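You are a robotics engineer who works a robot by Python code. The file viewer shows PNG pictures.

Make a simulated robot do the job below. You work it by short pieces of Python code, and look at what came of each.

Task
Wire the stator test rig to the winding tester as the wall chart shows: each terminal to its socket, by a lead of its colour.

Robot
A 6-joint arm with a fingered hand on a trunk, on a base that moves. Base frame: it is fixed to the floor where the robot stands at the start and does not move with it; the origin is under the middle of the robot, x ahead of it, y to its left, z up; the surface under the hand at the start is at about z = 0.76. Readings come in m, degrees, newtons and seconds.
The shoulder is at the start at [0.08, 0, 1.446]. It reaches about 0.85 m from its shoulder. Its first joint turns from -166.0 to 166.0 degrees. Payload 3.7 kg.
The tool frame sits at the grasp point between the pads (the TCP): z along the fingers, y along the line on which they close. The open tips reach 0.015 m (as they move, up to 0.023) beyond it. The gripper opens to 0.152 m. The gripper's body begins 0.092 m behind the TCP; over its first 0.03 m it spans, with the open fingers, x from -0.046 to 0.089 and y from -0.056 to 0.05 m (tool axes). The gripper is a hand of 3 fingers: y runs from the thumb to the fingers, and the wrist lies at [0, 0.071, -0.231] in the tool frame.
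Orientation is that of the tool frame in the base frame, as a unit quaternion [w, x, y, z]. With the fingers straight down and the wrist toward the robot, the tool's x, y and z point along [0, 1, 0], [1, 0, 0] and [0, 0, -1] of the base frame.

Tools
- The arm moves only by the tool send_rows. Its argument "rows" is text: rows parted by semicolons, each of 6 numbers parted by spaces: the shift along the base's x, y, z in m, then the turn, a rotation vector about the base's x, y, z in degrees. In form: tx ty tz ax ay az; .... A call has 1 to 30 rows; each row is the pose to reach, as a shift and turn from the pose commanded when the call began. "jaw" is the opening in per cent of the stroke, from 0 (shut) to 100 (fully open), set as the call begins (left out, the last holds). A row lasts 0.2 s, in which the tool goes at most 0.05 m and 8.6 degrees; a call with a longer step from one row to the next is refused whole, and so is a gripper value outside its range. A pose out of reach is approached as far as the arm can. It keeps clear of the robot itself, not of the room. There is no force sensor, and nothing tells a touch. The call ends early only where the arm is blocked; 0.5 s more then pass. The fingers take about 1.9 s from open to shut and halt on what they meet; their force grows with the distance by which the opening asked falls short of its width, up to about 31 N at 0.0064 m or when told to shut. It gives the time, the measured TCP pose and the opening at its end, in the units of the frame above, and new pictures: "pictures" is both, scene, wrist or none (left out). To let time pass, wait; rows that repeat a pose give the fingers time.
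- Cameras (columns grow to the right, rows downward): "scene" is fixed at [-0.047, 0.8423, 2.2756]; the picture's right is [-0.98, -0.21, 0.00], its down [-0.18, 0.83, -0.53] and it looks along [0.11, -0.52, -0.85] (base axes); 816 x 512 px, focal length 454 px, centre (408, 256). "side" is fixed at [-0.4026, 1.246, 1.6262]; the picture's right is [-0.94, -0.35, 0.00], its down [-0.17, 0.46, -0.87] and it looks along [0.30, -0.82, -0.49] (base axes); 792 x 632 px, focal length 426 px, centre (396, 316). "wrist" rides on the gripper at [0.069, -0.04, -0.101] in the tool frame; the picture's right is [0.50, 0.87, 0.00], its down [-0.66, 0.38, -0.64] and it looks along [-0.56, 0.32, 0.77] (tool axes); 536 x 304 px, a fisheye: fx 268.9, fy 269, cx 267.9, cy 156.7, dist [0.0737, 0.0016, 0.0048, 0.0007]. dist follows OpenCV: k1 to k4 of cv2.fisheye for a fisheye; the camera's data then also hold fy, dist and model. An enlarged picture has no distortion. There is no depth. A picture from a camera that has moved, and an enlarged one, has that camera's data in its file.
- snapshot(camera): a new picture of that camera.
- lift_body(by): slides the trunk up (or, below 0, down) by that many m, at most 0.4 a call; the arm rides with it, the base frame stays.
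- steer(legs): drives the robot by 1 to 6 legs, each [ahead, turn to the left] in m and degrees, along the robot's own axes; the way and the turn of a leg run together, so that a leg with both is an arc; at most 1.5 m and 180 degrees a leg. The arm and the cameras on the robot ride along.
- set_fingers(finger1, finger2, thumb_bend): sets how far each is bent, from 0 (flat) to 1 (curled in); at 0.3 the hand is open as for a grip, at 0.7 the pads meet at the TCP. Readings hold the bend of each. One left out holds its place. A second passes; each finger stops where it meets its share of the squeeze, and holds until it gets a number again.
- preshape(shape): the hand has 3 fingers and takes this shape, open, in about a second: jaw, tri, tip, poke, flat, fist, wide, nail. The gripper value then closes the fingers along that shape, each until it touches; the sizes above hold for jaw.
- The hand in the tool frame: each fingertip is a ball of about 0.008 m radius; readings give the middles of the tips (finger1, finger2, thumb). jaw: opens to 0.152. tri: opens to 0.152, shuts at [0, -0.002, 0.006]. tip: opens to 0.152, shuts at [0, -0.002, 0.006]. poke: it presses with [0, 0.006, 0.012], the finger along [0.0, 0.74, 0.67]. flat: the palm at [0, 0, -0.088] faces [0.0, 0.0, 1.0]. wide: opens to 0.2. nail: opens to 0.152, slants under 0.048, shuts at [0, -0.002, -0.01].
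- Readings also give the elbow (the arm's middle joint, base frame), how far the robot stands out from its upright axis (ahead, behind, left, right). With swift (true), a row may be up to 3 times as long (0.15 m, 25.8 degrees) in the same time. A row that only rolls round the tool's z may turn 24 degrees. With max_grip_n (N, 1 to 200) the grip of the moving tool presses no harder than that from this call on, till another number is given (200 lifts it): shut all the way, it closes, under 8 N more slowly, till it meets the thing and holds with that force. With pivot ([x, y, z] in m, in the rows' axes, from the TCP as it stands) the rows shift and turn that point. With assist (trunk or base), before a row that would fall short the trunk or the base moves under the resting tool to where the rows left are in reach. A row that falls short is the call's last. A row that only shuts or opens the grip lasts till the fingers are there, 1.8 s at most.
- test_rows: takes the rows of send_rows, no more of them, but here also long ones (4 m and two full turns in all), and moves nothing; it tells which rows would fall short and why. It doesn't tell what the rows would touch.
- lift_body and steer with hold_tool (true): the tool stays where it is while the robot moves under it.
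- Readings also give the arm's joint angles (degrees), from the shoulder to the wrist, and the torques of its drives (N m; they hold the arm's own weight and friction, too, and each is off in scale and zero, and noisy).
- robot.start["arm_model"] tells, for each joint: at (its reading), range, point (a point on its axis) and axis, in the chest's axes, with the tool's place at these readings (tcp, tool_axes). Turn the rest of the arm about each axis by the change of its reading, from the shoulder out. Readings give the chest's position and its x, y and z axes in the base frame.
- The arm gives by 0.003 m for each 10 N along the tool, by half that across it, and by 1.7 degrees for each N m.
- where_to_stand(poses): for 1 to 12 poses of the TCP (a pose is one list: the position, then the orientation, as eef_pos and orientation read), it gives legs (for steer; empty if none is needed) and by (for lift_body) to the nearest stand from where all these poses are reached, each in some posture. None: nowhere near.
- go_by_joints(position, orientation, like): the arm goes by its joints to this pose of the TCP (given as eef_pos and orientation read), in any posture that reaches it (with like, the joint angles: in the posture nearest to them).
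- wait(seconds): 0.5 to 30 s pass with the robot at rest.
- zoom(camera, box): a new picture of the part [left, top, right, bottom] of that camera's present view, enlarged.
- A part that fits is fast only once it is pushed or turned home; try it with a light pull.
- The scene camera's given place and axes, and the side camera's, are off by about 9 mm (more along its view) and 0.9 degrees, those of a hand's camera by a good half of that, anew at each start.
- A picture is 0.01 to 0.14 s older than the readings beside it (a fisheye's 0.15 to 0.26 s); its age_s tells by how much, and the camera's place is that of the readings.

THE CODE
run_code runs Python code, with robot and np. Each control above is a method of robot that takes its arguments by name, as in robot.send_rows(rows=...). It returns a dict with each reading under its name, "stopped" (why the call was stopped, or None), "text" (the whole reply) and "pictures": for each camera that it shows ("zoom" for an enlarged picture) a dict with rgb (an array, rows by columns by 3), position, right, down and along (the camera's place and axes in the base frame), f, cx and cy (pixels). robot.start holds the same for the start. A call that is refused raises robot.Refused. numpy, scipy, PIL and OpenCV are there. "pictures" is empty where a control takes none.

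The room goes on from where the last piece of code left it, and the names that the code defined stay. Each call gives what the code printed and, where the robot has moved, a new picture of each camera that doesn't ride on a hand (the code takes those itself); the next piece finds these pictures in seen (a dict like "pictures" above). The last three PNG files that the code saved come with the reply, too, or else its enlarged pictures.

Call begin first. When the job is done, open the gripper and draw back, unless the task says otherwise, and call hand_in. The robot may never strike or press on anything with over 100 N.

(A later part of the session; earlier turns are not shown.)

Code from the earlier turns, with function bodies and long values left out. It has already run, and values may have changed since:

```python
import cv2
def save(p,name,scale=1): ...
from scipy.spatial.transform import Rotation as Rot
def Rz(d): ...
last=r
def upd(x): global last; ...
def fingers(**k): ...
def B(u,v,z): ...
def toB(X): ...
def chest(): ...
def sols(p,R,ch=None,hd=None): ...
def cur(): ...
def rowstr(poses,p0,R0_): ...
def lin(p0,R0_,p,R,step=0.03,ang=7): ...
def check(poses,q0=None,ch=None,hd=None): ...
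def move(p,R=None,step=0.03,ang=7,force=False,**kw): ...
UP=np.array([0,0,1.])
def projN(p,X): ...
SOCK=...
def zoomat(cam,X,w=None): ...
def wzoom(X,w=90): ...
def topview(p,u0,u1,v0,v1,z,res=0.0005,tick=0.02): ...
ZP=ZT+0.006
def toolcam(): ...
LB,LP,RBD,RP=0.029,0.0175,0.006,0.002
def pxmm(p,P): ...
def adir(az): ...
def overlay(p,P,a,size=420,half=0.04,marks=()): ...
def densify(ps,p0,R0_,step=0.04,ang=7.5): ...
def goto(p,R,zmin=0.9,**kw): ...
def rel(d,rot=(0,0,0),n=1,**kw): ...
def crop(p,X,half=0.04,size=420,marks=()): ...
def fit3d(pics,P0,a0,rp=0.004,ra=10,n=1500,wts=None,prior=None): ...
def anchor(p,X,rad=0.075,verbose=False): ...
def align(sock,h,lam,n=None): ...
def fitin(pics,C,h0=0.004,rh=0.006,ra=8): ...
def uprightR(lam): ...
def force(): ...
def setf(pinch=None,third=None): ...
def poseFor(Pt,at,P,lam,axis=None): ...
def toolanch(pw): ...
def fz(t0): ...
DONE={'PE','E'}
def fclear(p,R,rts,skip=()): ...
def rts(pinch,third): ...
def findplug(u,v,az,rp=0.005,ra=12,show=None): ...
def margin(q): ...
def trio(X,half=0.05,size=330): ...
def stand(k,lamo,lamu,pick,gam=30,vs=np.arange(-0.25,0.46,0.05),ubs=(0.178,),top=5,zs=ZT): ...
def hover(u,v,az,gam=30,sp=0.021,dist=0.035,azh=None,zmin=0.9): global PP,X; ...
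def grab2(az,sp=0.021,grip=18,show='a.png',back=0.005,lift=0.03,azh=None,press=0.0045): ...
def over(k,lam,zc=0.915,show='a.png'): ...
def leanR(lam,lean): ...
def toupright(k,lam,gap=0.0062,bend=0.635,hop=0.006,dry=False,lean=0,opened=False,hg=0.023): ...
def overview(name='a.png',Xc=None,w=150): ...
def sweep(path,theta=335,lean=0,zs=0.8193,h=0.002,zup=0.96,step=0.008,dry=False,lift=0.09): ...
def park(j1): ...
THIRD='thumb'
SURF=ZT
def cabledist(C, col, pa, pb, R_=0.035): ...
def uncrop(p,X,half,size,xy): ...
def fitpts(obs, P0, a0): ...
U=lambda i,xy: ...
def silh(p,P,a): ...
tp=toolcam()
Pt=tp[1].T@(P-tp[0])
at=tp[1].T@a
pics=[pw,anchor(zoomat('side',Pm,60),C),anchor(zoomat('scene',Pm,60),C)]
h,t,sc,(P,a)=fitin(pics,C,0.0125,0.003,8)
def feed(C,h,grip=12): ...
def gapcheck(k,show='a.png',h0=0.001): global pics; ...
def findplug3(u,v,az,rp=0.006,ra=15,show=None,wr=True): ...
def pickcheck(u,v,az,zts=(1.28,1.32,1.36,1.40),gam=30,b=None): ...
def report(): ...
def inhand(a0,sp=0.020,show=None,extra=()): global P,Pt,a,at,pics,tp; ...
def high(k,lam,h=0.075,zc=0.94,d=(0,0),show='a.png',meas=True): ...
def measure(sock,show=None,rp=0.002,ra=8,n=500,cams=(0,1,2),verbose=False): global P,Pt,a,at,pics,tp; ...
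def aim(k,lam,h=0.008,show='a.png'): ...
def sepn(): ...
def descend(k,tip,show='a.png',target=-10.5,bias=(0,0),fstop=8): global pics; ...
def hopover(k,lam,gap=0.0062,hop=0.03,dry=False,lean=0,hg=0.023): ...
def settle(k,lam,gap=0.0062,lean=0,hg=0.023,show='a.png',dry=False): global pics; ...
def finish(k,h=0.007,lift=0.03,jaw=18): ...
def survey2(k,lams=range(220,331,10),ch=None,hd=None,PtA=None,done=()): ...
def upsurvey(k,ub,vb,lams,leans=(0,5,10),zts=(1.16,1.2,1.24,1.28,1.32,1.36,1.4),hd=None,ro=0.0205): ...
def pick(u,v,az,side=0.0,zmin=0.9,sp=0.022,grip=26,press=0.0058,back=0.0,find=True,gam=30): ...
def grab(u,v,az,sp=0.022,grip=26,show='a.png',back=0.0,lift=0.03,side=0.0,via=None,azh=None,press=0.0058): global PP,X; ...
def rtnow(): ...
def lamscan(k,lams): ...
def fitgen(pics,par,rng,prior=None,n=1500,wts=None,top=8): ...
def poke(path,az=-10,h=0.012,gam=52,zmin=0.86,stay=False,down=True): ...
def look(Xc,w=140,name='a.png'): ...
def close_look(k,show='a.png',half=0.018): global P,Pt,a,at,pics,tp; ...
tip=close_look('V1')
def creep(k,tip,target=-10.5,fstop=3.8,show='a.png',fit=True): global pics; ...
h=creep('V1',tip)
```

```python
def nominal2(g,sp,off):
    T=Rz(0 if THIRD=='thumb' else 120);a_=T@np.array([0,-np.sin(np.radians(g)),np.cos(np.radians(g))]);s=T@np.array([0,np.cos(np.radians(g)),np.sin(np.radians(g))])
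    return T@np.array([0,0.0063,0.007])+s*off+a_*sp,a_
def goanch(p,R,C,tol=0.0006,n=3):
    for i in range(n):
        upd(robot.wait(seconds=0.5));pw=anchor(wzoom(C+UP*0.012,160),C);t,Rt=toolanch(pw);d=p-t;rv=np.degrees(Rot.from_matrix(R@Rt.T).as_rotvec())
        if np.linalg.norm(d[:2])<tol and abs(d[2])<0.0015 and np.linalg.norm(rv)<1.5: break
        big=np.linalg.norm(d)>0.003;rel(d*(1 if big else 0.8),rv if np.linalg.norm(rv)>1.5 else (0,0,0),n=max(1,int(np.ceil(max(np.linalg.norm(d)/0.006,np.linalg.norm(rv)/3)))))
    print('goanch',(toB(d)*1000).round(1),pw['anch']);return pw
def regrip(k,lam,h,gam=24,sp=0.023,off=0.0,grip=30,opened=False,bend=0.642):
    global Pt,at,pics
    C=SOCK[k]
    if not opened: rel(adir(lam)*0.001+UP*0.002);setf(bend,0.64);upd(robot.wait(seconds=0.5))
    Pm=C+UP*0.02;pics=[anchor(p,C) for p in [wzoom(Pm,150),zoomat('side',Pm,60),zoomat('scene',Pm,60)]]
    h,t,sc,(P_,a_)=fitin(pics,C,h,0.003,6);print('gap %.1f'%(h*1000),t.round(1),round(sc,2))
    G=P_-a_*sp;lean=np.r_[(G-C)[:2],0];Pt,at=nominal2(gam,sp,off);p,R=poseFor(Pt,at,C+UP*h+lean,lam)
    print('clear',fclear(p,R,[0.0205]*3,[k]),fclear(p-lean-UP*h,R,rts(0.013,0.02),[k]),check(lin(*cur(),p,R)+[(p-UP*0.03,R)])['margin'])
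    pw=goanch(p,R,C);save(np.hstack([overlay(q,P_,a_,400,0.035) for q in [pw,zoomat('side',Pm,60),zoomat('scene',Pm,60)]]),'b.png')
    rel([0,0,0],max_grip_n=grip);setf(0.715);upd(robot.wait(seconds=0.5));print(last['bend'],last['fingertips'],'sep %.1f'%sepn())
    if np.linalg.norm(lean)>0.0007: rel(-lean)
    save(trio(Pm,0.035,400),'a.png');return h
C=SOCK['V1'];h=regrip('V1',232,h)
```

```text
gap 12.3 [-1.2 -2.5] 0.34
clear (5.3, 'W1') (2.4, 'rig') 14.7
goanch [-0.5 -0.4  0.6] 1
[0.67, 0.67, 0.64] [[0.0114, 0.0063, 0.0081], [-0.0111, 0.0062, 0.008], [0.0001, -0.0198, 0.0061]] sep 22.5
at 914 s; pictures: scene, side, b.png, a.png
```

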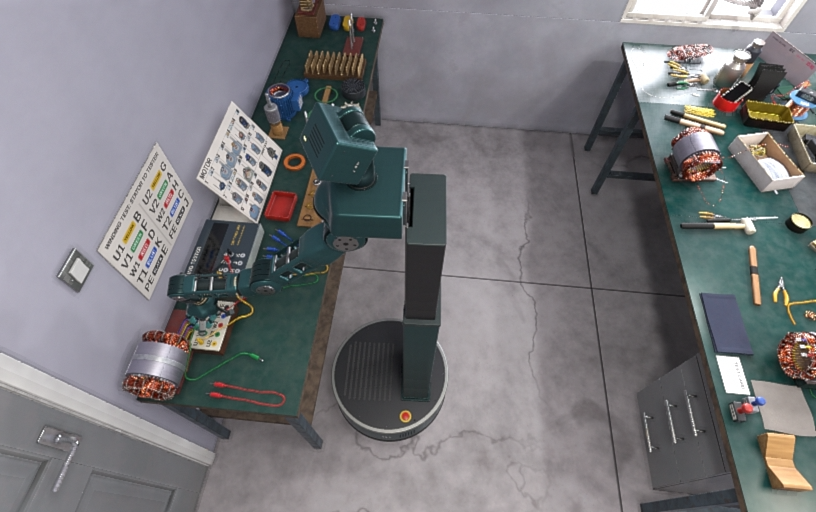

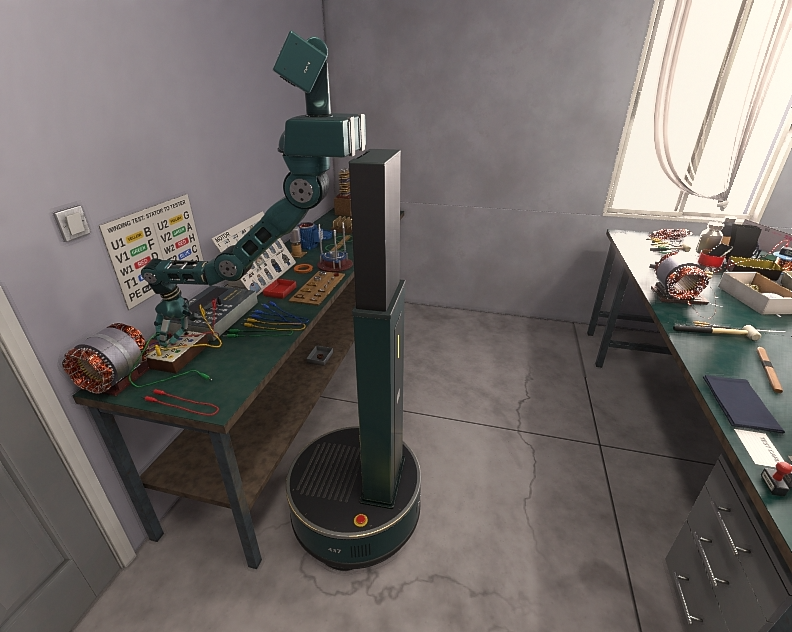

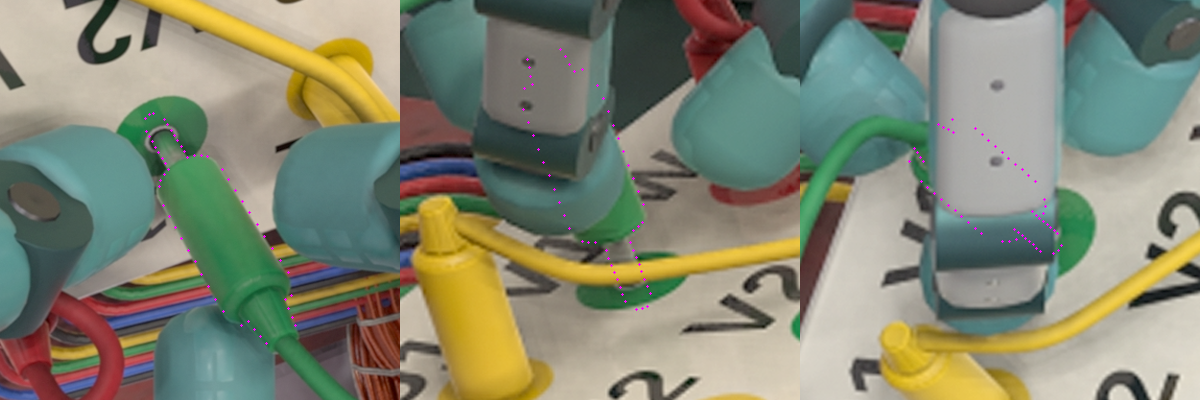

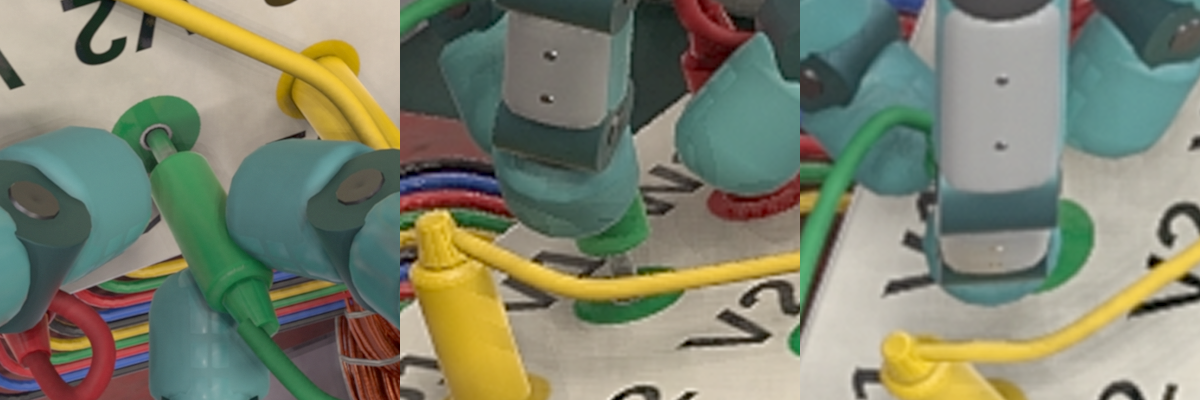

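```python
def opush(k,lam,h,fmax=24,comp=0.05):
    C=SOCK[k];pos=lambda:np.mean([toolcam()[0],cur()[0]],0)
    upd(robot.wait(seconds=0.5));t0=force()[1];p0=pos();s0=sepn();cmd=0;log=[];lat=np.zeros(3);F=0;back=-adir(lam)
    while cmd<h+0.024:
        dz=0.003;want=back*comp*0.001*max(0,F);d=want-lat
        rel(d+[0,0,-dz],n=2);cmd+=dz;lat+=d;F=fz(t0);e=pos()-p0;log.append('%d:%dN/%.1f/%.1f/%.1f'%(round(cmd*1000),round(F),e[2]*1000,e@back*1000,sepn()))
        if s0-sepn()>2.5: log.append('SLIP');break
        if F>fmax and (-e[2]>h+0.0005 or F>fmax+8): break
    print(' '.join(log));drop=-e[2]-F*0.00005
    rel(-lat+[0,0,max(0,cmd-drop-0.003)],n=4);upd(robot.wait(seconds=0.5));print('drop %.1f, unloaded F %.1f z %.1f'%(drop*1000,fz(t0),(pos()[2]-p0[2])*1000),last['fingertips'])
opush('V1',232,h)
save(trio(C+UP*0.015,0.035,400),'a.png')
```

```text
3:0N/-2.9/-1.0/21.6 6:1N/-4.8/0.6/21.6 9:6N/-6.2/1.2/21.6 12:10N/-7.6/0.9/22.5 15:12N/-10.1/2.3/21.2 18:14N/-14.3/2.5/21.4 21:14N/-16.3/4.2/21.4 24:18N/-17.6/4.3/20.4 27:23N/-17.7/4.0/20.2 30:28N/-19.0/4.5/20.2
drop 17.6, unloaded F 12.2 z -16.8 [[0.011, 0.0062, 0.0096], [-0.009, 0.0053, 0.0068], [0.0002, -0.0184, 0.0049]]
at 923 s; pictures: scene, side, a.png
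```

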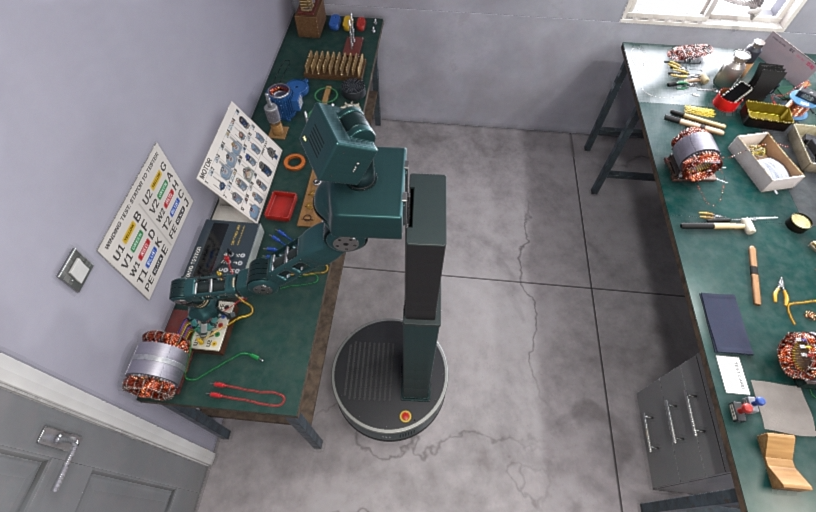

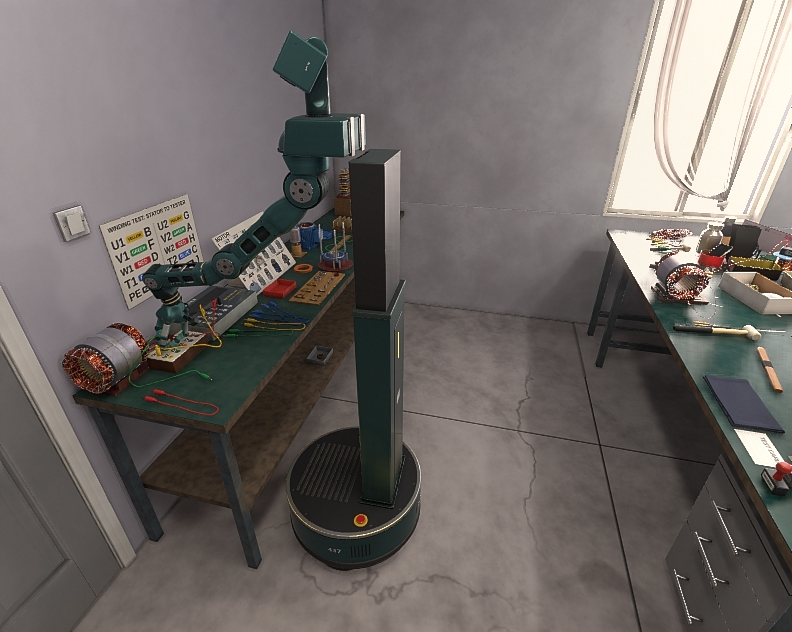

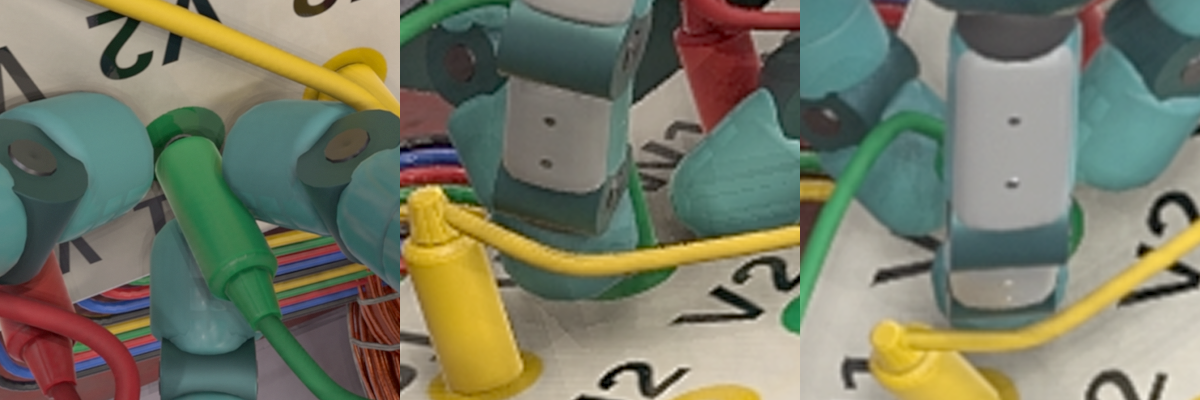

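```python
rel([0,0,0.003]);h=regrip('V1',232,0.006,gam=22,sp=0.0345,off=0.0)
opush('V1',232,h+0.002,comp=-0.04)
save(trio(C+UP*0.015,0.035,400),'c.png')
```

```text
gap 5.3 [ 2.1 -2. ] 0.19
clear (7.3, 'W1') (5.1, 'W1') 13.0
goanch [ 0.3 -0.5 -0.2] 1
[0.7, 0.7, 0.64] [[0.0063, 0.0042, 0.0059], [-0.0055, 0.0042, 0.0074], [0.0, -0.0201, 0.0067]] sep 11.9
3:5N/-2.4/0.5/14.0 6:11N/-1.0/0.3/14.0 9:12N/-4.4/0.0/13.3 12:19N/-3.9/-0.6/13.0 15:21N/-5.5/0.3/12.7 18:34N/-4.3/0.2/11.4
drop 2.6, unloaded F 8.3 z -2.9 [[0.0059, 0.0042, 0.0073], [-0.0067, 0.0025, 0.007], [0.0, -0.0201, 0.0067]]
at 939 s; pictures: scene, side, b.png, a.png, c.png
```

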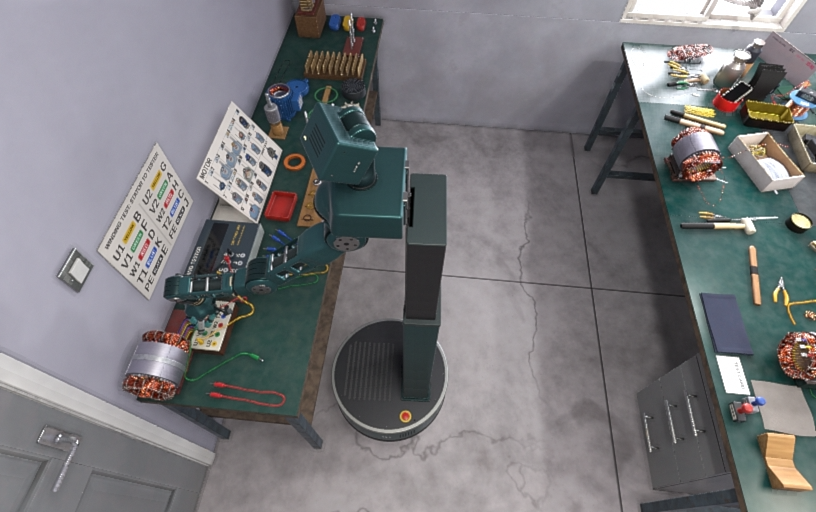

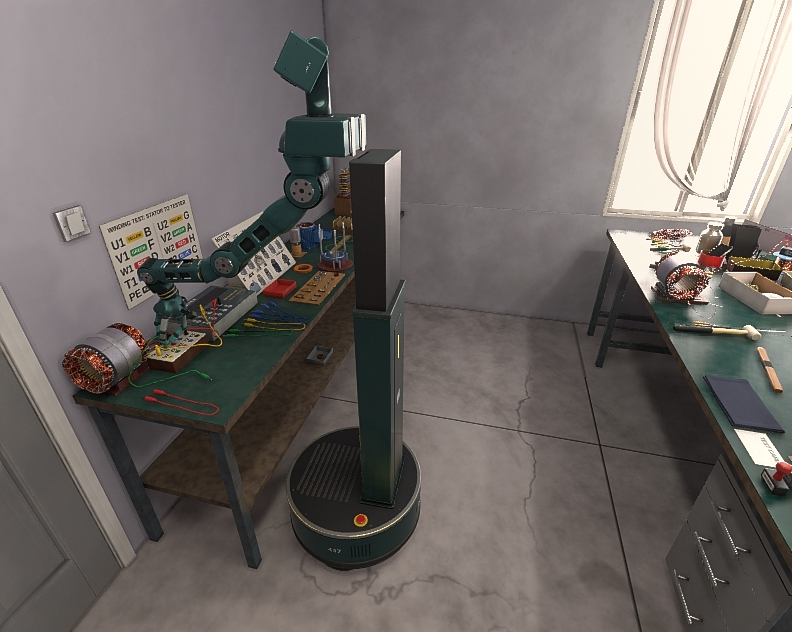

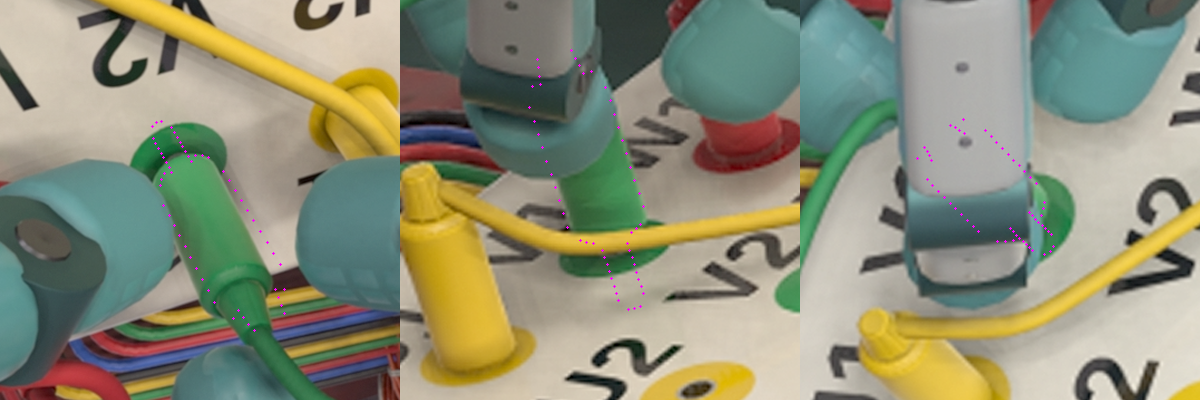

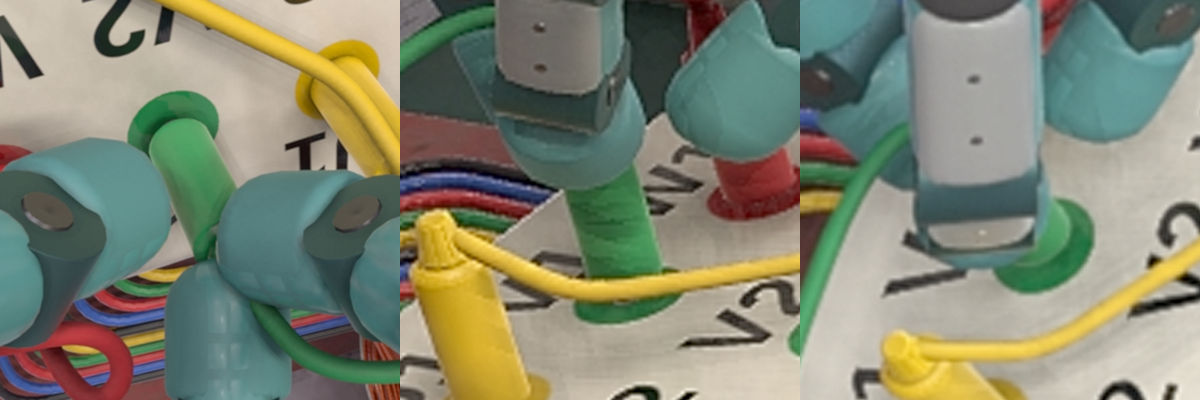

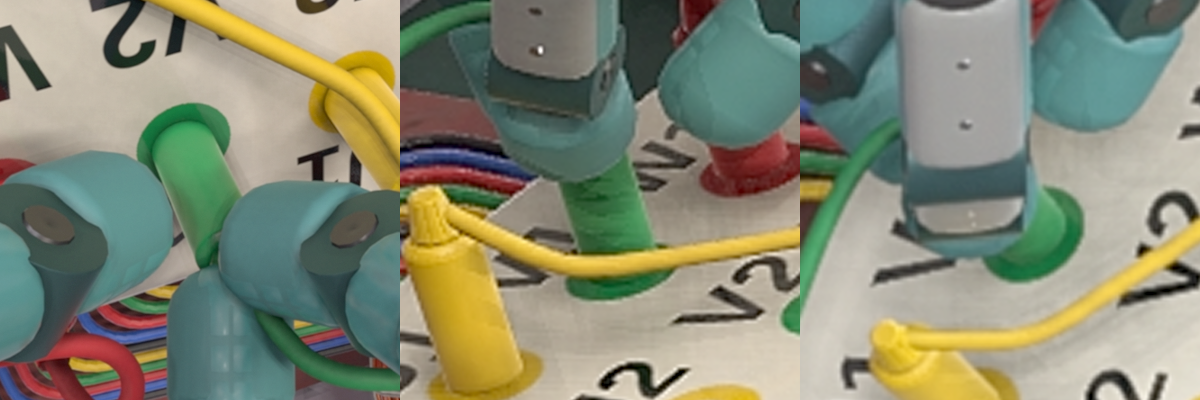

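```python
rel([0,0,0.004]);setf(0.642,0.64);upd(robot.wait(seconds=0.5));rel([0,0,0.02],n=3)
gapcheck('V1')
```

```text
V1 gap 2.3 [0.4 0.6] 0.28
at 943 s; pictures: scene, side, a.png
```

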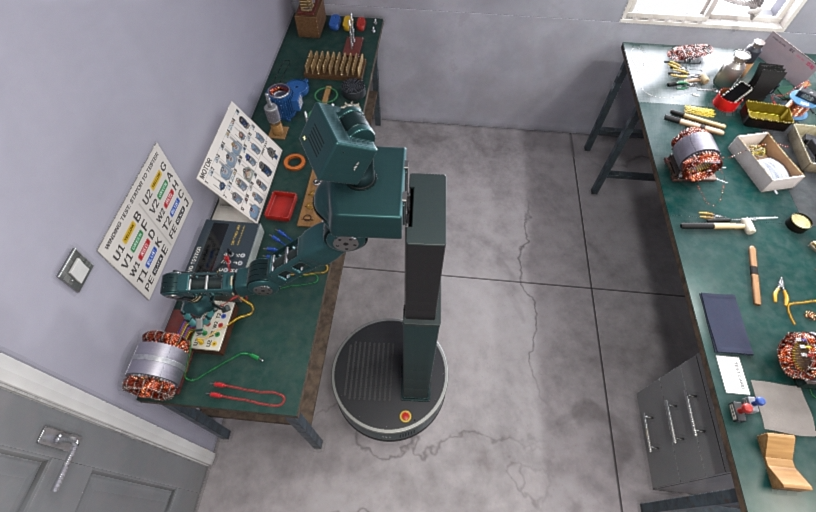

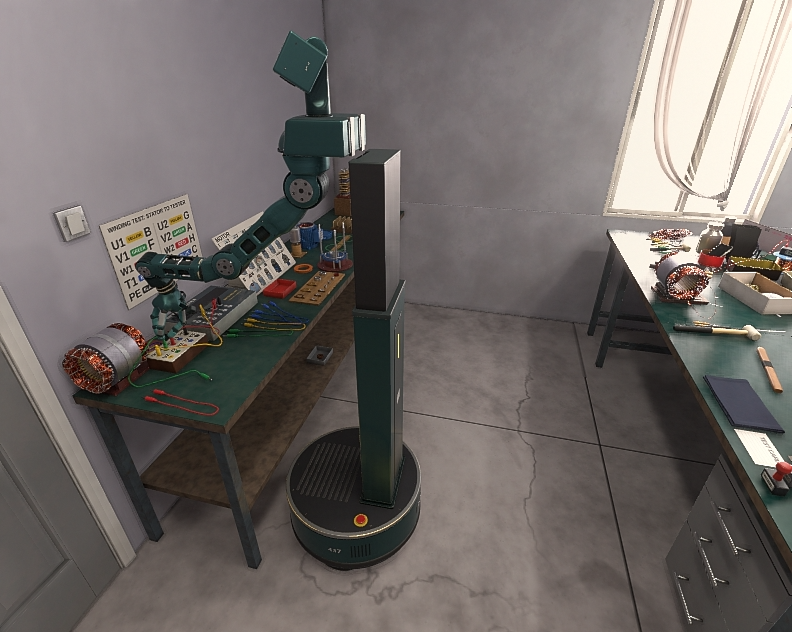

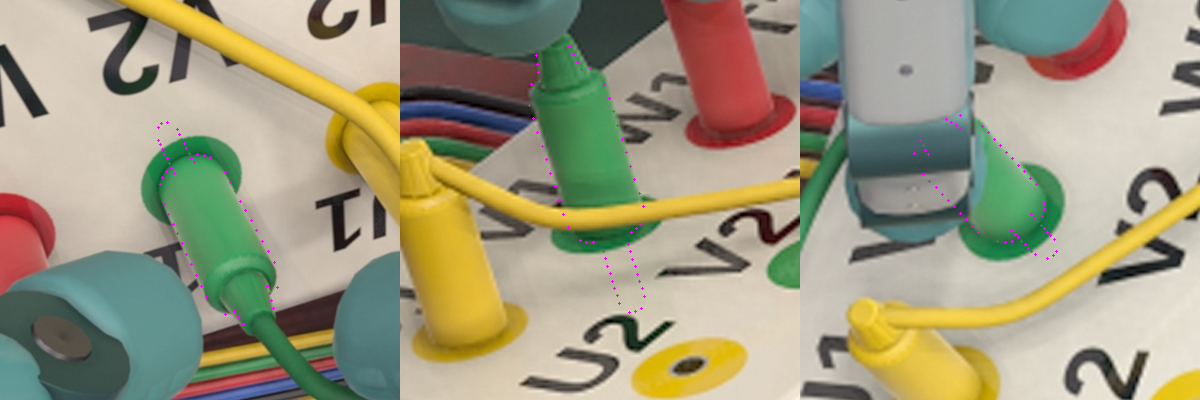

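```python
DONE.add('V1')
def retreat(j1=None,up=0.05):
    upd(robot.lift_body(by=up));upd(robot.wait(seconds=0.5))
    if j1 is not None: park(j1)
retreat(20,0.07)
s1,s2=look(B(0.72,0.32,0.8),170)
save(topview(s2,0.5,0.9,0.1,0.52,ZP,0.0005),'b.png')
```

```text
at 948 s; pictures: scene, side, a.png, b.png
```

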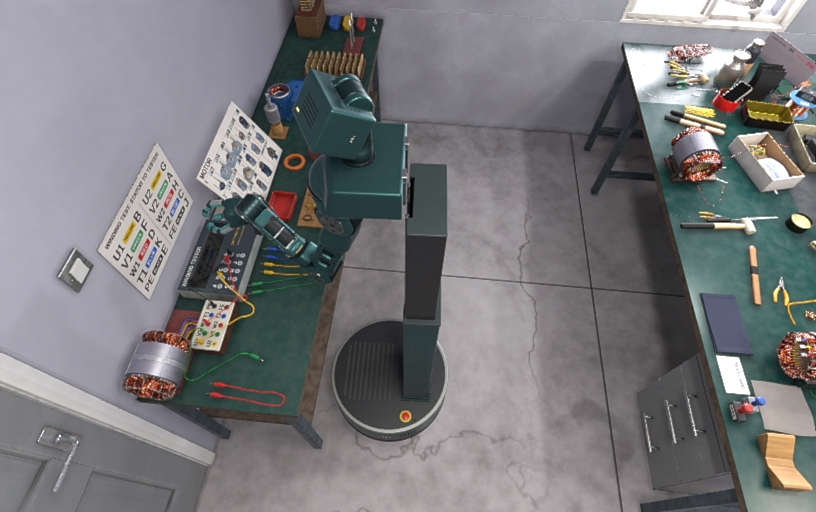

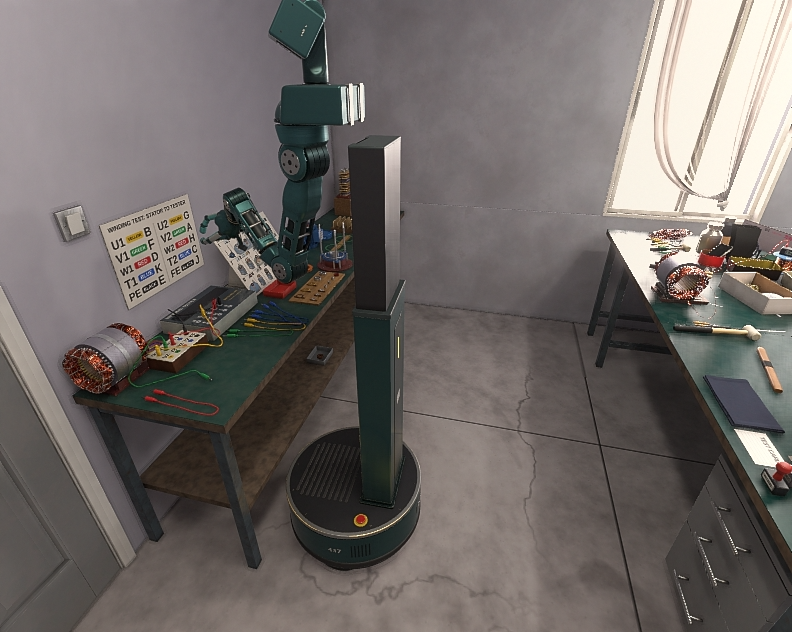

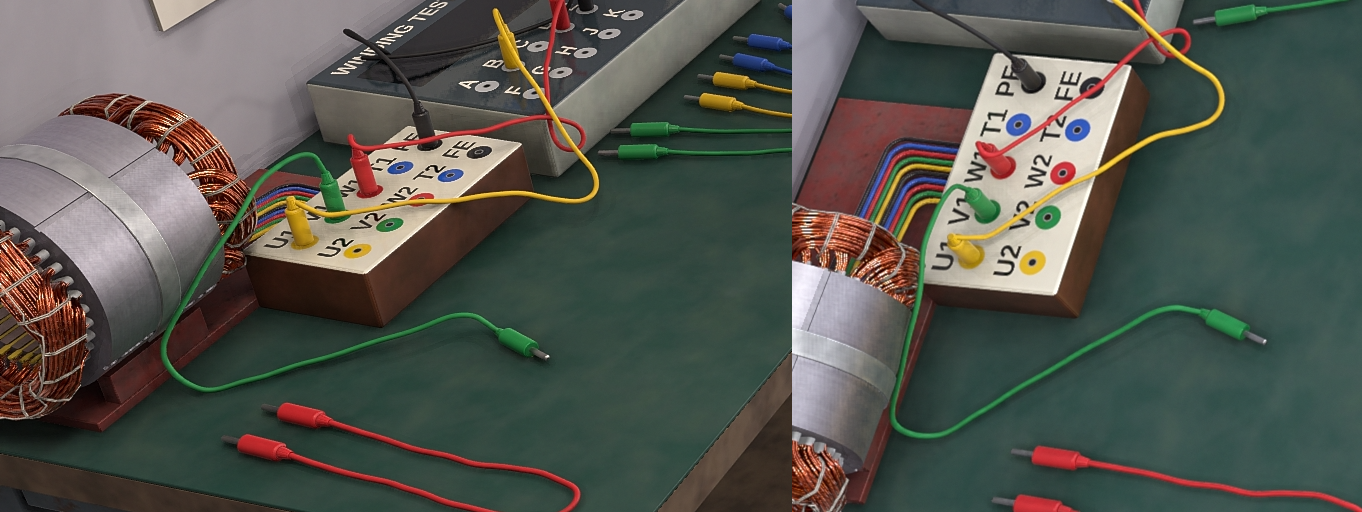

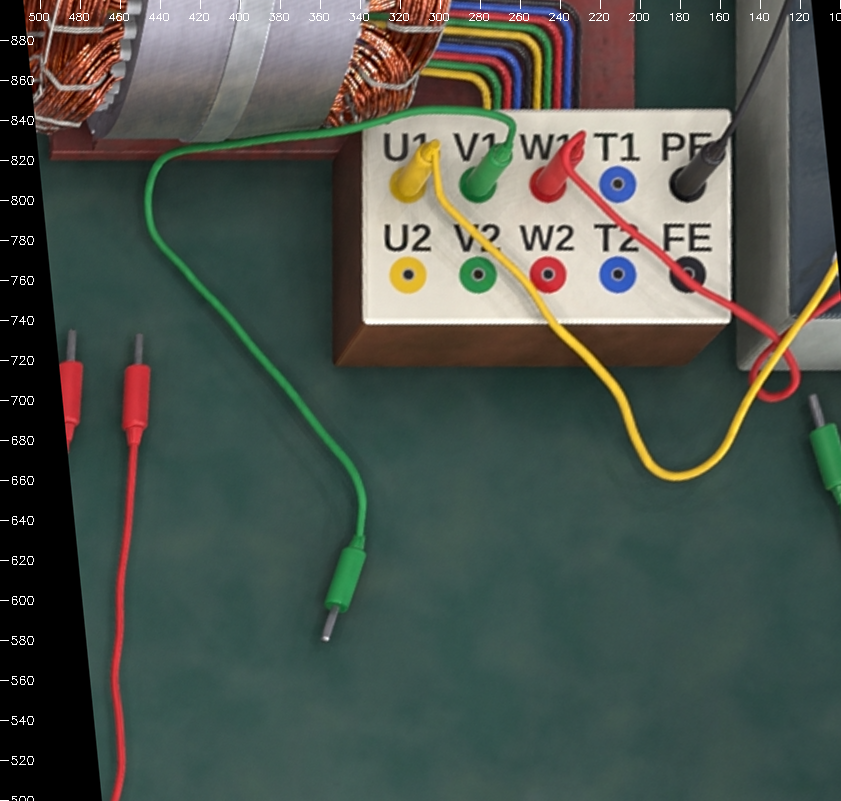

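```python
u,v,az=findplug(0.596,0.351,162,0.006,12,'a.png')
for t_ in [(0.68,0.30,-15),(0.68,0.28,-15),(0.68,0.28,-25)]:
    print(t_);pickcheck(*t_,zts=(1.36,))
def cagepose(c,az,sd,h=0.0105):
    # sd=+1: thumb on the left of the pin direction
    T=THIRD;globals()['THIRD']='thumb';R=uprightR(az+90*sd);globals()['THIRD']=T
    return B(c[0],c[1],SURF+h)-R@np.array([0,-0.0035,0.006]),R
def cagepath(way,sd):
    ps=[cagepose(w[:2],w[2],sd) for w in way];return ps[0],densify(ps[1:],*ps[0],0.007,6)
c0=np.array([u,v])-0.0135*np.array([np.cos(np.radians(az)),np.sin(np.radians(az))])
way=[(*c0,az),(0.590,0.340,205),(0.580,0.318,250),(0.590,0.297,295),(0.615,0.287,335),(0.668,0.283,345)]
ch,hd=chest()
for sd in (1,-1):
  s_,ps=cagepath(way,sd)
  for zt in (1.3,1.36,1.42):
    c_=np.r_[ch[:2],zt];print(sd,zt,[{k:v for k,v in check(ps,q_,c_,hd).items() if k in('ok','margin','q')} for q_ in sols(*s_,c_,hd)])
```

```text
plug [  0.5972   0.3521 161.1523   0.6023]
(0.68, 0.3, -15)
1.36 [[([-42, 5, 0, 47, -117, -73, -45], 27, 0.027)], [([-42, -3, 0, 73, -111, -66, -63], 21, 0.087)]]
(0.68, 0.28, -15)
1.36 [[([-38, 2, 0, 51, -120, -71, -45], 25, 0.027)], [([-38, -6, 0, 76, -113, -63, -61], 17, 0.087)]]
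(0.68, 0.28, -25)
1.36 [[([-43, 11, 0, 38, -110, -82, -46], 18, 0.027)], [([-43, 1, 0, 68, -107, -76, -66], 26, 0.087)]]
1 1.3 []
1 1.36 [{'ok': np.False_, 'margin': np.float64(-84.5), 'q': array([  -0. ,   16.8,    0. ,   72.8,   38.7,  -78.3, -256.5])}]
1 1.42 [{'ok': np.False_, 'margin': np.float64(-95.0), 'q': array([  -0. ,   20.4,    0. ,   53.6,   41.9,  -66.4, -267. ])}]
-1 1.3 [{'ok': np.False_, 'margin': np.float64(-24.7), 'q': array([ -17.9,   29.2,    0. ,   65.5,  -35.5, -115.9,  -64.2])}]
-1 1.36 [{'ok': np.False_, 'margin': np.float64(-11.0), 'q': array([ -17.9,   31.9,    0. ,   47.4,  -32.4, -103.1,  -55.1])}]
-1 1.42 [{'ok': False}]
at 948 s; pictures: a.png
```

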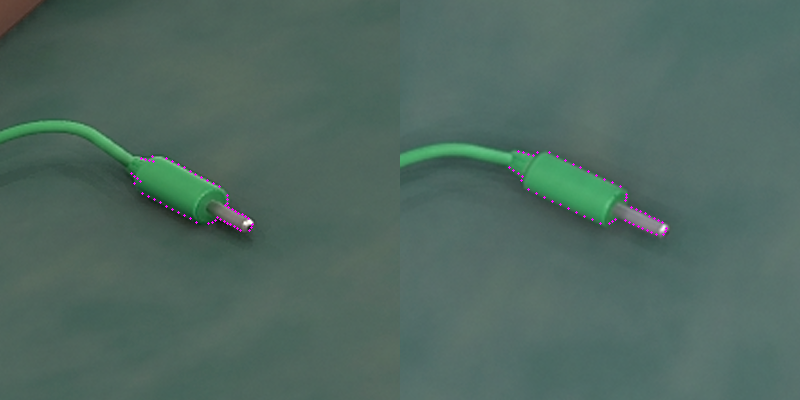

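```python
def cagepose(c,az,opt,h=0.0105,lean=0):
    sd,sh=opt;T=THIRD;globals()['THIRD']='thumb';R=uprightR(az+90*sd+sh);globals()['THIRD']=T
    return B(c[0],c[1],SURF+h)-adir(az+90*sd)*0.0035-R@np.array([0,0,0.006]),R
def cagepath(way,opt):
    ps=[cagepose(w[:2],w[2],opt) for w in way];return ps[0],densify(ps[1:],*ps[0],0.007,6)
def cageopts(way,zts=None):
    ch,hd=chest();out=[]
    for zt in zts or (ch[2],):
      for opt in [(sd,sh) for sd in (1,-1) for sh in (0,120,-120)]:
        s_,ps=cagepath(way,opt);c_=np.r_[ch[:2],zt]
        for q_ in sols(s_[0]+UP*0.05,s_[1],c_,hd):
            ck=check([s_]+ps+[(ps[-1][0]+UP*0.05,ps[-1][1])],q_,c_,hd)
            if ck['ok']: out.append((float(min(ck['margin'],round(margin(q_)))),opt,round(float(zt),2),min(fclear(p+UP*0.03,R,[0.026]*3) for p,R in ps[::3])))
    return sorted(out,reverse=True)
def cage(way,opt,zmin=0.88,closeb=0.662,openb=0.615):
    s_,ps=cagepath(way,opt);fingers(finger1=openb,finger2=openb,thumb_bend=openb)
    goto(s_[0]+UP*0.04,s_[1],zmin);upd(robot.wait(seconds=0.5));rel(s_[0]+UP*0.012-toolcam()[0],n=3);upd(robot.wait(seconds=0.5));rel(s_[0]-toolcam()[0],n=2);upd(robot.wait(seconds=0.5))
    e=toolcam()[0]-s_[0];print('cage start',(toB(e)*1000).round(1))
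    if e[2]>0.004: rel(UP*0.02);raise Exception('cage stopped high')
    rel([0,0,0],max_grip_n=8);fingers(finger1=closeb,finger2=closeb,thumb_bend=closeb);upd(robot.wait(seconds=0.5));im1=crop(wzoom(s_[0],150),s_[0],0.05,400)
    p0,R0_=s_
    for i in range(0,len(ps),28):
        upd(robot.send_rows(rows=rowstr(ps[i:i+28],p0,R0_)));p0,R0_=ps[min(len(ps),i+28)-1]
    upd(robot.wait(seconds=0.5));im2=crop(wzoom(p0,150),p0,0.05,400);fingers(finger1=openb,finger2=openb,thumb_bend=openb);rel(UP*0.05,n=4);upd(robot.wait(seconds=0.5))
    save(np.hstack([im1,im2,crop(zoomat('side',p0),p0,0.08,400)]),'a.png')
way1=[(*c0,az),(0.592,0.340,205),(0.585,0.318,250),(0.590,0.303,278)]
way2=[(0.590,0.303,278),(0.600,0.292,305),(0.625,0.285,335),(0.668,0.283,342)]
print(cageopts(way1,(1.32,1.36,1.4)));print(cageopts(way2,(1.32,1.36,1.4)))
```

```text
[]
[]
at 948 s; pictures: none, as the robot has not moved
```

```python
ch,hd=chest()
for zt in (1.3,1.36,1.42):
    c_=np.r_[ch[:2],zt];row=[]
    for lam in range(0,360,20):
        R=uprightR(lam);q=sols(B(0.6,0.32,0.776),R,c_,hd);q2=sols(B(0.6,0.32,0.826),R,c_,hd);row.append('%d:%s/%s'%(lam,round(max(margin(x) for x in q)) if q else '-',round(max(margin(x) for x in q2)) if q2 else '-'))
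    print(zt,' '.join(row))
s_,ps=cagepath(way1,(1,0));c_=np.r_[ch[:2],1.36];print([check(ps,q_,c_,hd) for q_ in sols(*s_,c_,hd)],s_[0],az,c0)
```

```text
1.3 0:17/14 20:-/- 40:16/13 60:22/24 80:25/16 100:13/5 120:2/- 140:-/- 160:-/- 180:-/- 200:-/- 220:-/- 240:-/- 260:-/- 280:1/- 300:12/5 320:24/16 340:22/24
1.36 0:19/18 20:-/- 40:19/17 60:21/22 80:25/25 100:23/15 120:12/3 140:3/- 160:-/- 180:-/- 200:-/- 220:-/- 240:-/- 260:3/- 280:12/3 300:22/14 320:25/25 340:22/22
1.42 0:21/19 20:-/- 40:21/19 60:23/22 80:27/25 100:32/25 120:24/14 140:17/5 160:13/- 180:12/- 200:8/- 220:12/- 240:13/- 260:17/5 280:24/13 300:32/24 320:27/25 340:23/22
[{'ok': np.True_, 'margin': np.float64(2.6), 'clear': (0.07956636326051142, 'table', 0), 'jump': 9, 'q': array([ -18.4,   -3.2,    0. ,   98.5,  -10.1,  -56.4, -164.2])}] [0.5681 0.417  0.7755] 161.1522708571098 [0.61   0.3477]
at 948 s; pictures: none, as the robot has not moved
```

```python
way1=[(*c0,az),(0.594,0.340,200),(0.590,0.320,240),(0.595,0.305,265)]
way2=[(0.595,0.305,265),(0.605,0.292,305),(0.628,0.285,335),(0.668,0.283,342)]
print(cageopts(way1,(1.40,1.425,1.44)));print(cageopts(way2,(1.38,1.40,1.425,1.44)));print(chest())
```

```text
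[]
[(4.5, (-1, -120), 1.38, (6.8, 'rig')), (1.0, (1, -120), 1.44, (19.1, 'rig'))]
(array([0.1541, 0.2065, 1.4308]), 9.189168775033117)
at 948 s; pictures: none, as the robot has not moved
```

```python
def densway(way,step=0.006,ang=6):
    out=[np.array(way[0],float)]
    for a_,b_ in zip(way[:-1],way[1:]):
        a_=np.array(a_,float);b_=np.array(b_,float);n=int(max(np.linalg.norm((b_-a_)[:2])/step,abs(b_[2]-a_[2])/ang))+1;out+=[a_+(b_-a_)*(i+1)/n for i in range(n)]
    return out
def cagebest(W,zts):
    ch,hd=chest();out=[]
    for zt in zts:
      c_=np.r_[ch[:2],zt]
      for opt in [(sd,sh) for sd in (1,-1) for sh in (0,120,-120)]:
        ql=None;n=0
        for w in W:
            p,R=cagepose(w[:2],w[2],opt);q=[x for x in sols(p,R,c_,hd) if margin(x)>2 and x[5]<0];q2=[x for x in sols(p+UP*0.045,R,c_,hd) if margin(x)>2 and x[5]<0]
            if not q or not q2 or (ql is not None and np.abs(q[0]-ql).max()>30): break
            ql=q[0];n+=1
        if n>1: out.append((n,opt,zt))
    return sorted(out,reverse=True)
W=densway([(*c0,az),(0.600,0.338,200),(0.600,0.318,240),(0.605,0.305,265),(0.615,0.292,305),(0.635,0.285,335),(0.668,0.283,342)])
i=0;print(len(W))
while i<len(W)-1:
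    b_=cagebest(W[i:],(1.34,1.37,1.40,1.43));print(i,W[i].round(3),b_[:4])
    if not b_: break
    i+=b_[0][0]-1
```

```text
39
0 [  0.61    0.348 161.152] [(17, (-1, 0), 1.43), (13, (-1, 0), 1.4), (12, (-1, -120), 1.43), (12, (-1, -120), 1.4)]
16 [  0.602   0.313 250.   ] [(23, (-1, -120), 1.37), (22, (-1, -120), 1.4), (19, (-1, 120), 1.43), (18, (-1, 120), 1.4)]
at 948 s; pictures: none, as the robot has not moved
```

```python
cage([tuple(w) for w in W[:17]],(-1,0),zmin=0.9)
u,v,az=findplug3(0.597,0.300,250,0.008,20,'b.png')
```

```text
cage start [-1.8  1.2  1.2]
plug [  0.6002   0.3074 256.1047   0.4523]
at 969 s; pictures: scene, side, a.png, b.png
```

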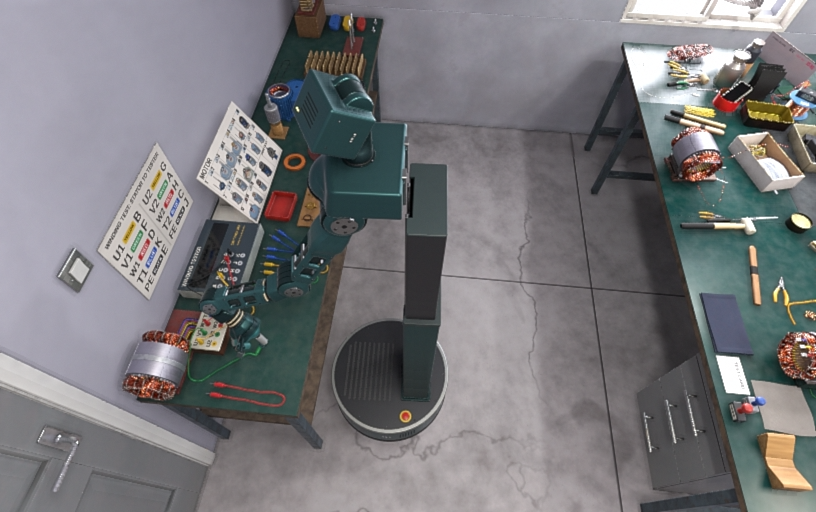

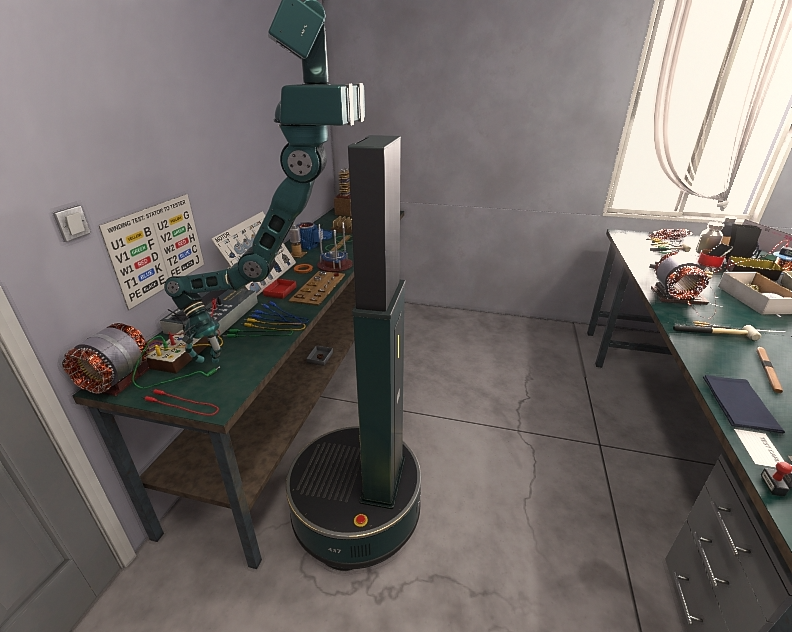

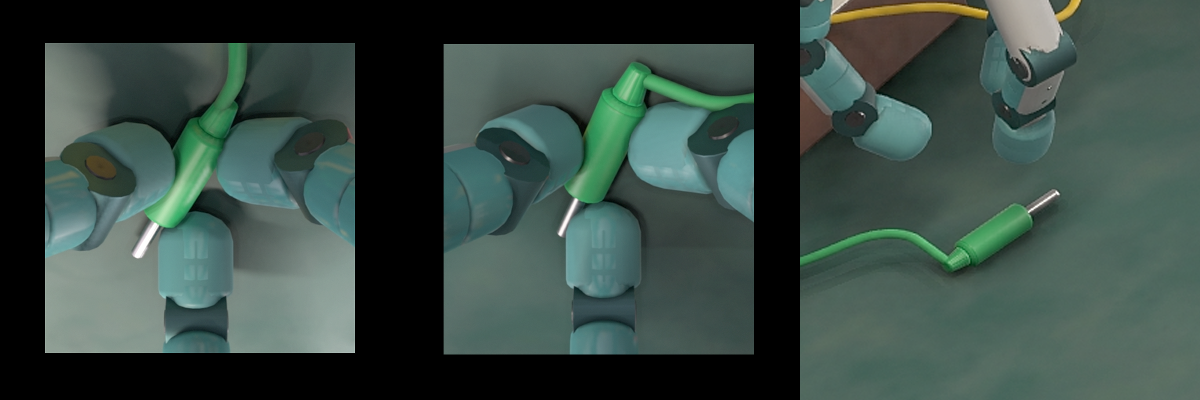

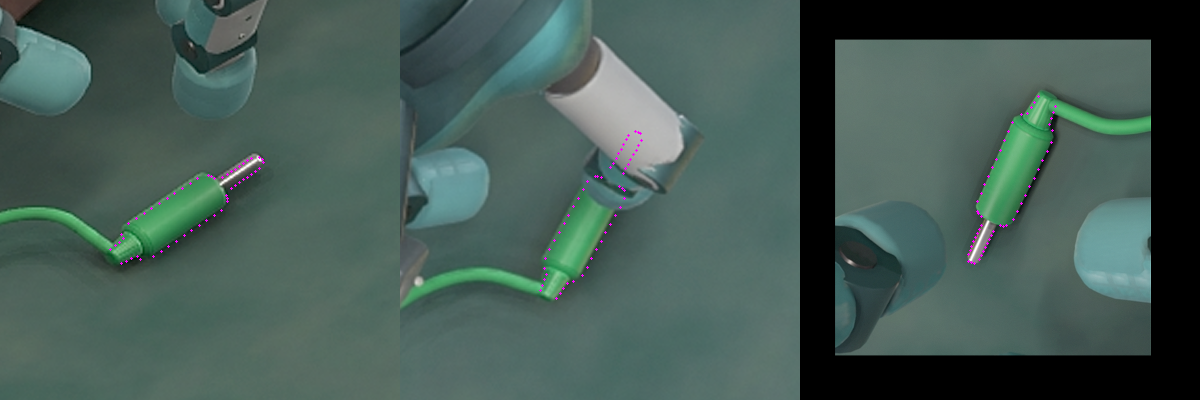

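```python
def ctr(u,v,az): return np.array([u,v])-0.0135*np.array([np.cos(np.radians(az)),np.sin(np.radians(az))])
W=densway([(*ctr(u,v,az),az),(0.607,0.300,275),(0.620,0.282,305),(0.640,0.272,325),(0.670,0.266,335)])
b_=cagebest(W,(1.34,1.37,1.40,1.43));print(len(W),b_[:5])
b_=[x for x in b_ if x[0]==len(W)][0];upd(robot.lift_body(by=0.0 if abs(b_[2]-chest()[0][2])<0.01 else float(b_[2]-chest()[0][2]),hold_tool=True))
cage([tuple(w) for w in W],b_[1],zmin=0.82)
u,v,az=findplug3(0.678,0.262,335,0.008,20,'b.png')
```

```text
21 [(21, (-1, -120), 1.4), (21, (-1, -120), 1.37), (20, (-1, 120), 1.43), (20, (-1, 120), 1.4), (19, (-1, 120), 1.37)]
!! None ['out of reach, approached as far as the arm can: row 1']
Traceback (most recent call last):
  File "code172", line 5, in <module>
    cage([tuple(w) for w in W],b_[1],zmin=0.82)
    ~~~~^^^^^^^^^^^^^^^^^^^^^^^^^^^^^^^^^^^^^^^
  File "code167", line 17, in cage
    goto(s_[0]+UP*0.04,s_[1],zmin);upd(robot.wait(seconds=0.5));rel(s_[0]+UP*0.012-toolcam()[0],n=3);upd(robot.wait(seconds=0.5));rel(s_[0]-toolcam()[0],n=2);upd(robot.wait(seconds=0.5))
    ~~~~^^^^^^^^^^^^^^^^^^^^^^^^^^
  File "code21", line 17, in goto
    def goto(p,R,zmin=0.9,**kw): return follow(plan(np.array(p),R,zmin,**kw))
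                                               ~~~~^^^^^^^^^^^^^^^^^^^^^^^^^
  File "code21", line 16, in plan
    raise Exception('no plan %s'%res)
Exception: no plan [{'ok': np.False_, 'margin': np.float64(0.3), 'clear': (0.09826518271934007, 'rig', 1), 'jump': 6, 'q': array([-11.5,   2.8,   0. ,  85.8,  24.2, -55.6, 140.3])}, {'ok': np.False_, 'margin': np.float64(0.3), 'clear': (0.09968845245456141, 'rig', 1), 'jump': 9, 'q': array([-11.5,   2.8,   0. ,  85.8,  24.2, -55.6, 140.3])}, {'ok': np.False_, 'margin': np.float64(0.3), 'clear': (0.09360135976357425, 'rig', 1), 'jump': 5, 'q': array([-11.5,   2.8,   0. ,  85.8,  24.2, -55.6, 140.3])}]
at 971 s; pictures: scene, side
```

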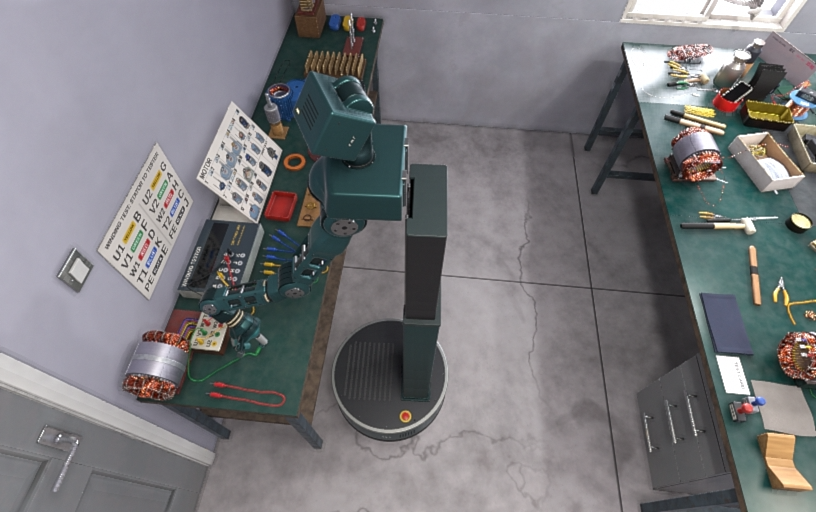

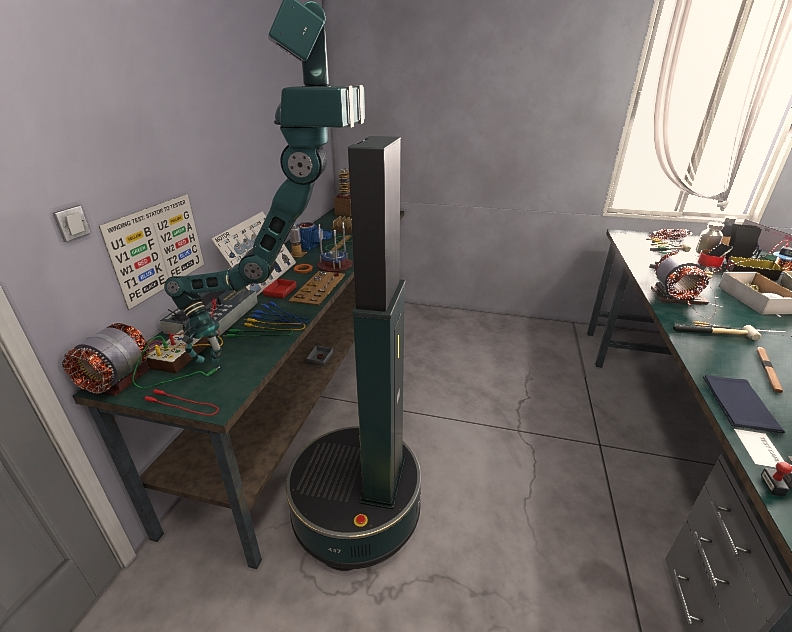

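```python
s_,ps=cagepath([tuple(w) for w in W],b_[1]);p0,_=cur();print(check(lin(*cur(),np.r_[s_[0][:2],p0[2]],s_[1])))
move(np.r_[s_[0][:2],p0[2]],s_[1],force=True);upd(robot.wait(seconds=0.5))
upd(robot.lift_body(by=float(1.39-chest()[0][2]),hold_tool=True))
cage([tuple(w) for w in W],b_[1],zmin=0.81)
u,v,az=findplug3(0.678,0.262,335,0.008,20,'b.png')
```

```text
{'ok': np.True_, 'margin': np.float64(2.1), 'clear': (0.10879707344652821, 'rig', 1), 'jump': 8, 'q': array([-11.5,   2.5,   0. ,  88.2,  23.7, -57.6, 141.4])}
cage start [1.1 0.  1.6]
plug [  0.6677   0.2662 334.3241   0.1203]
at 992 s; pictures: scene, side, a.png, b.png
```

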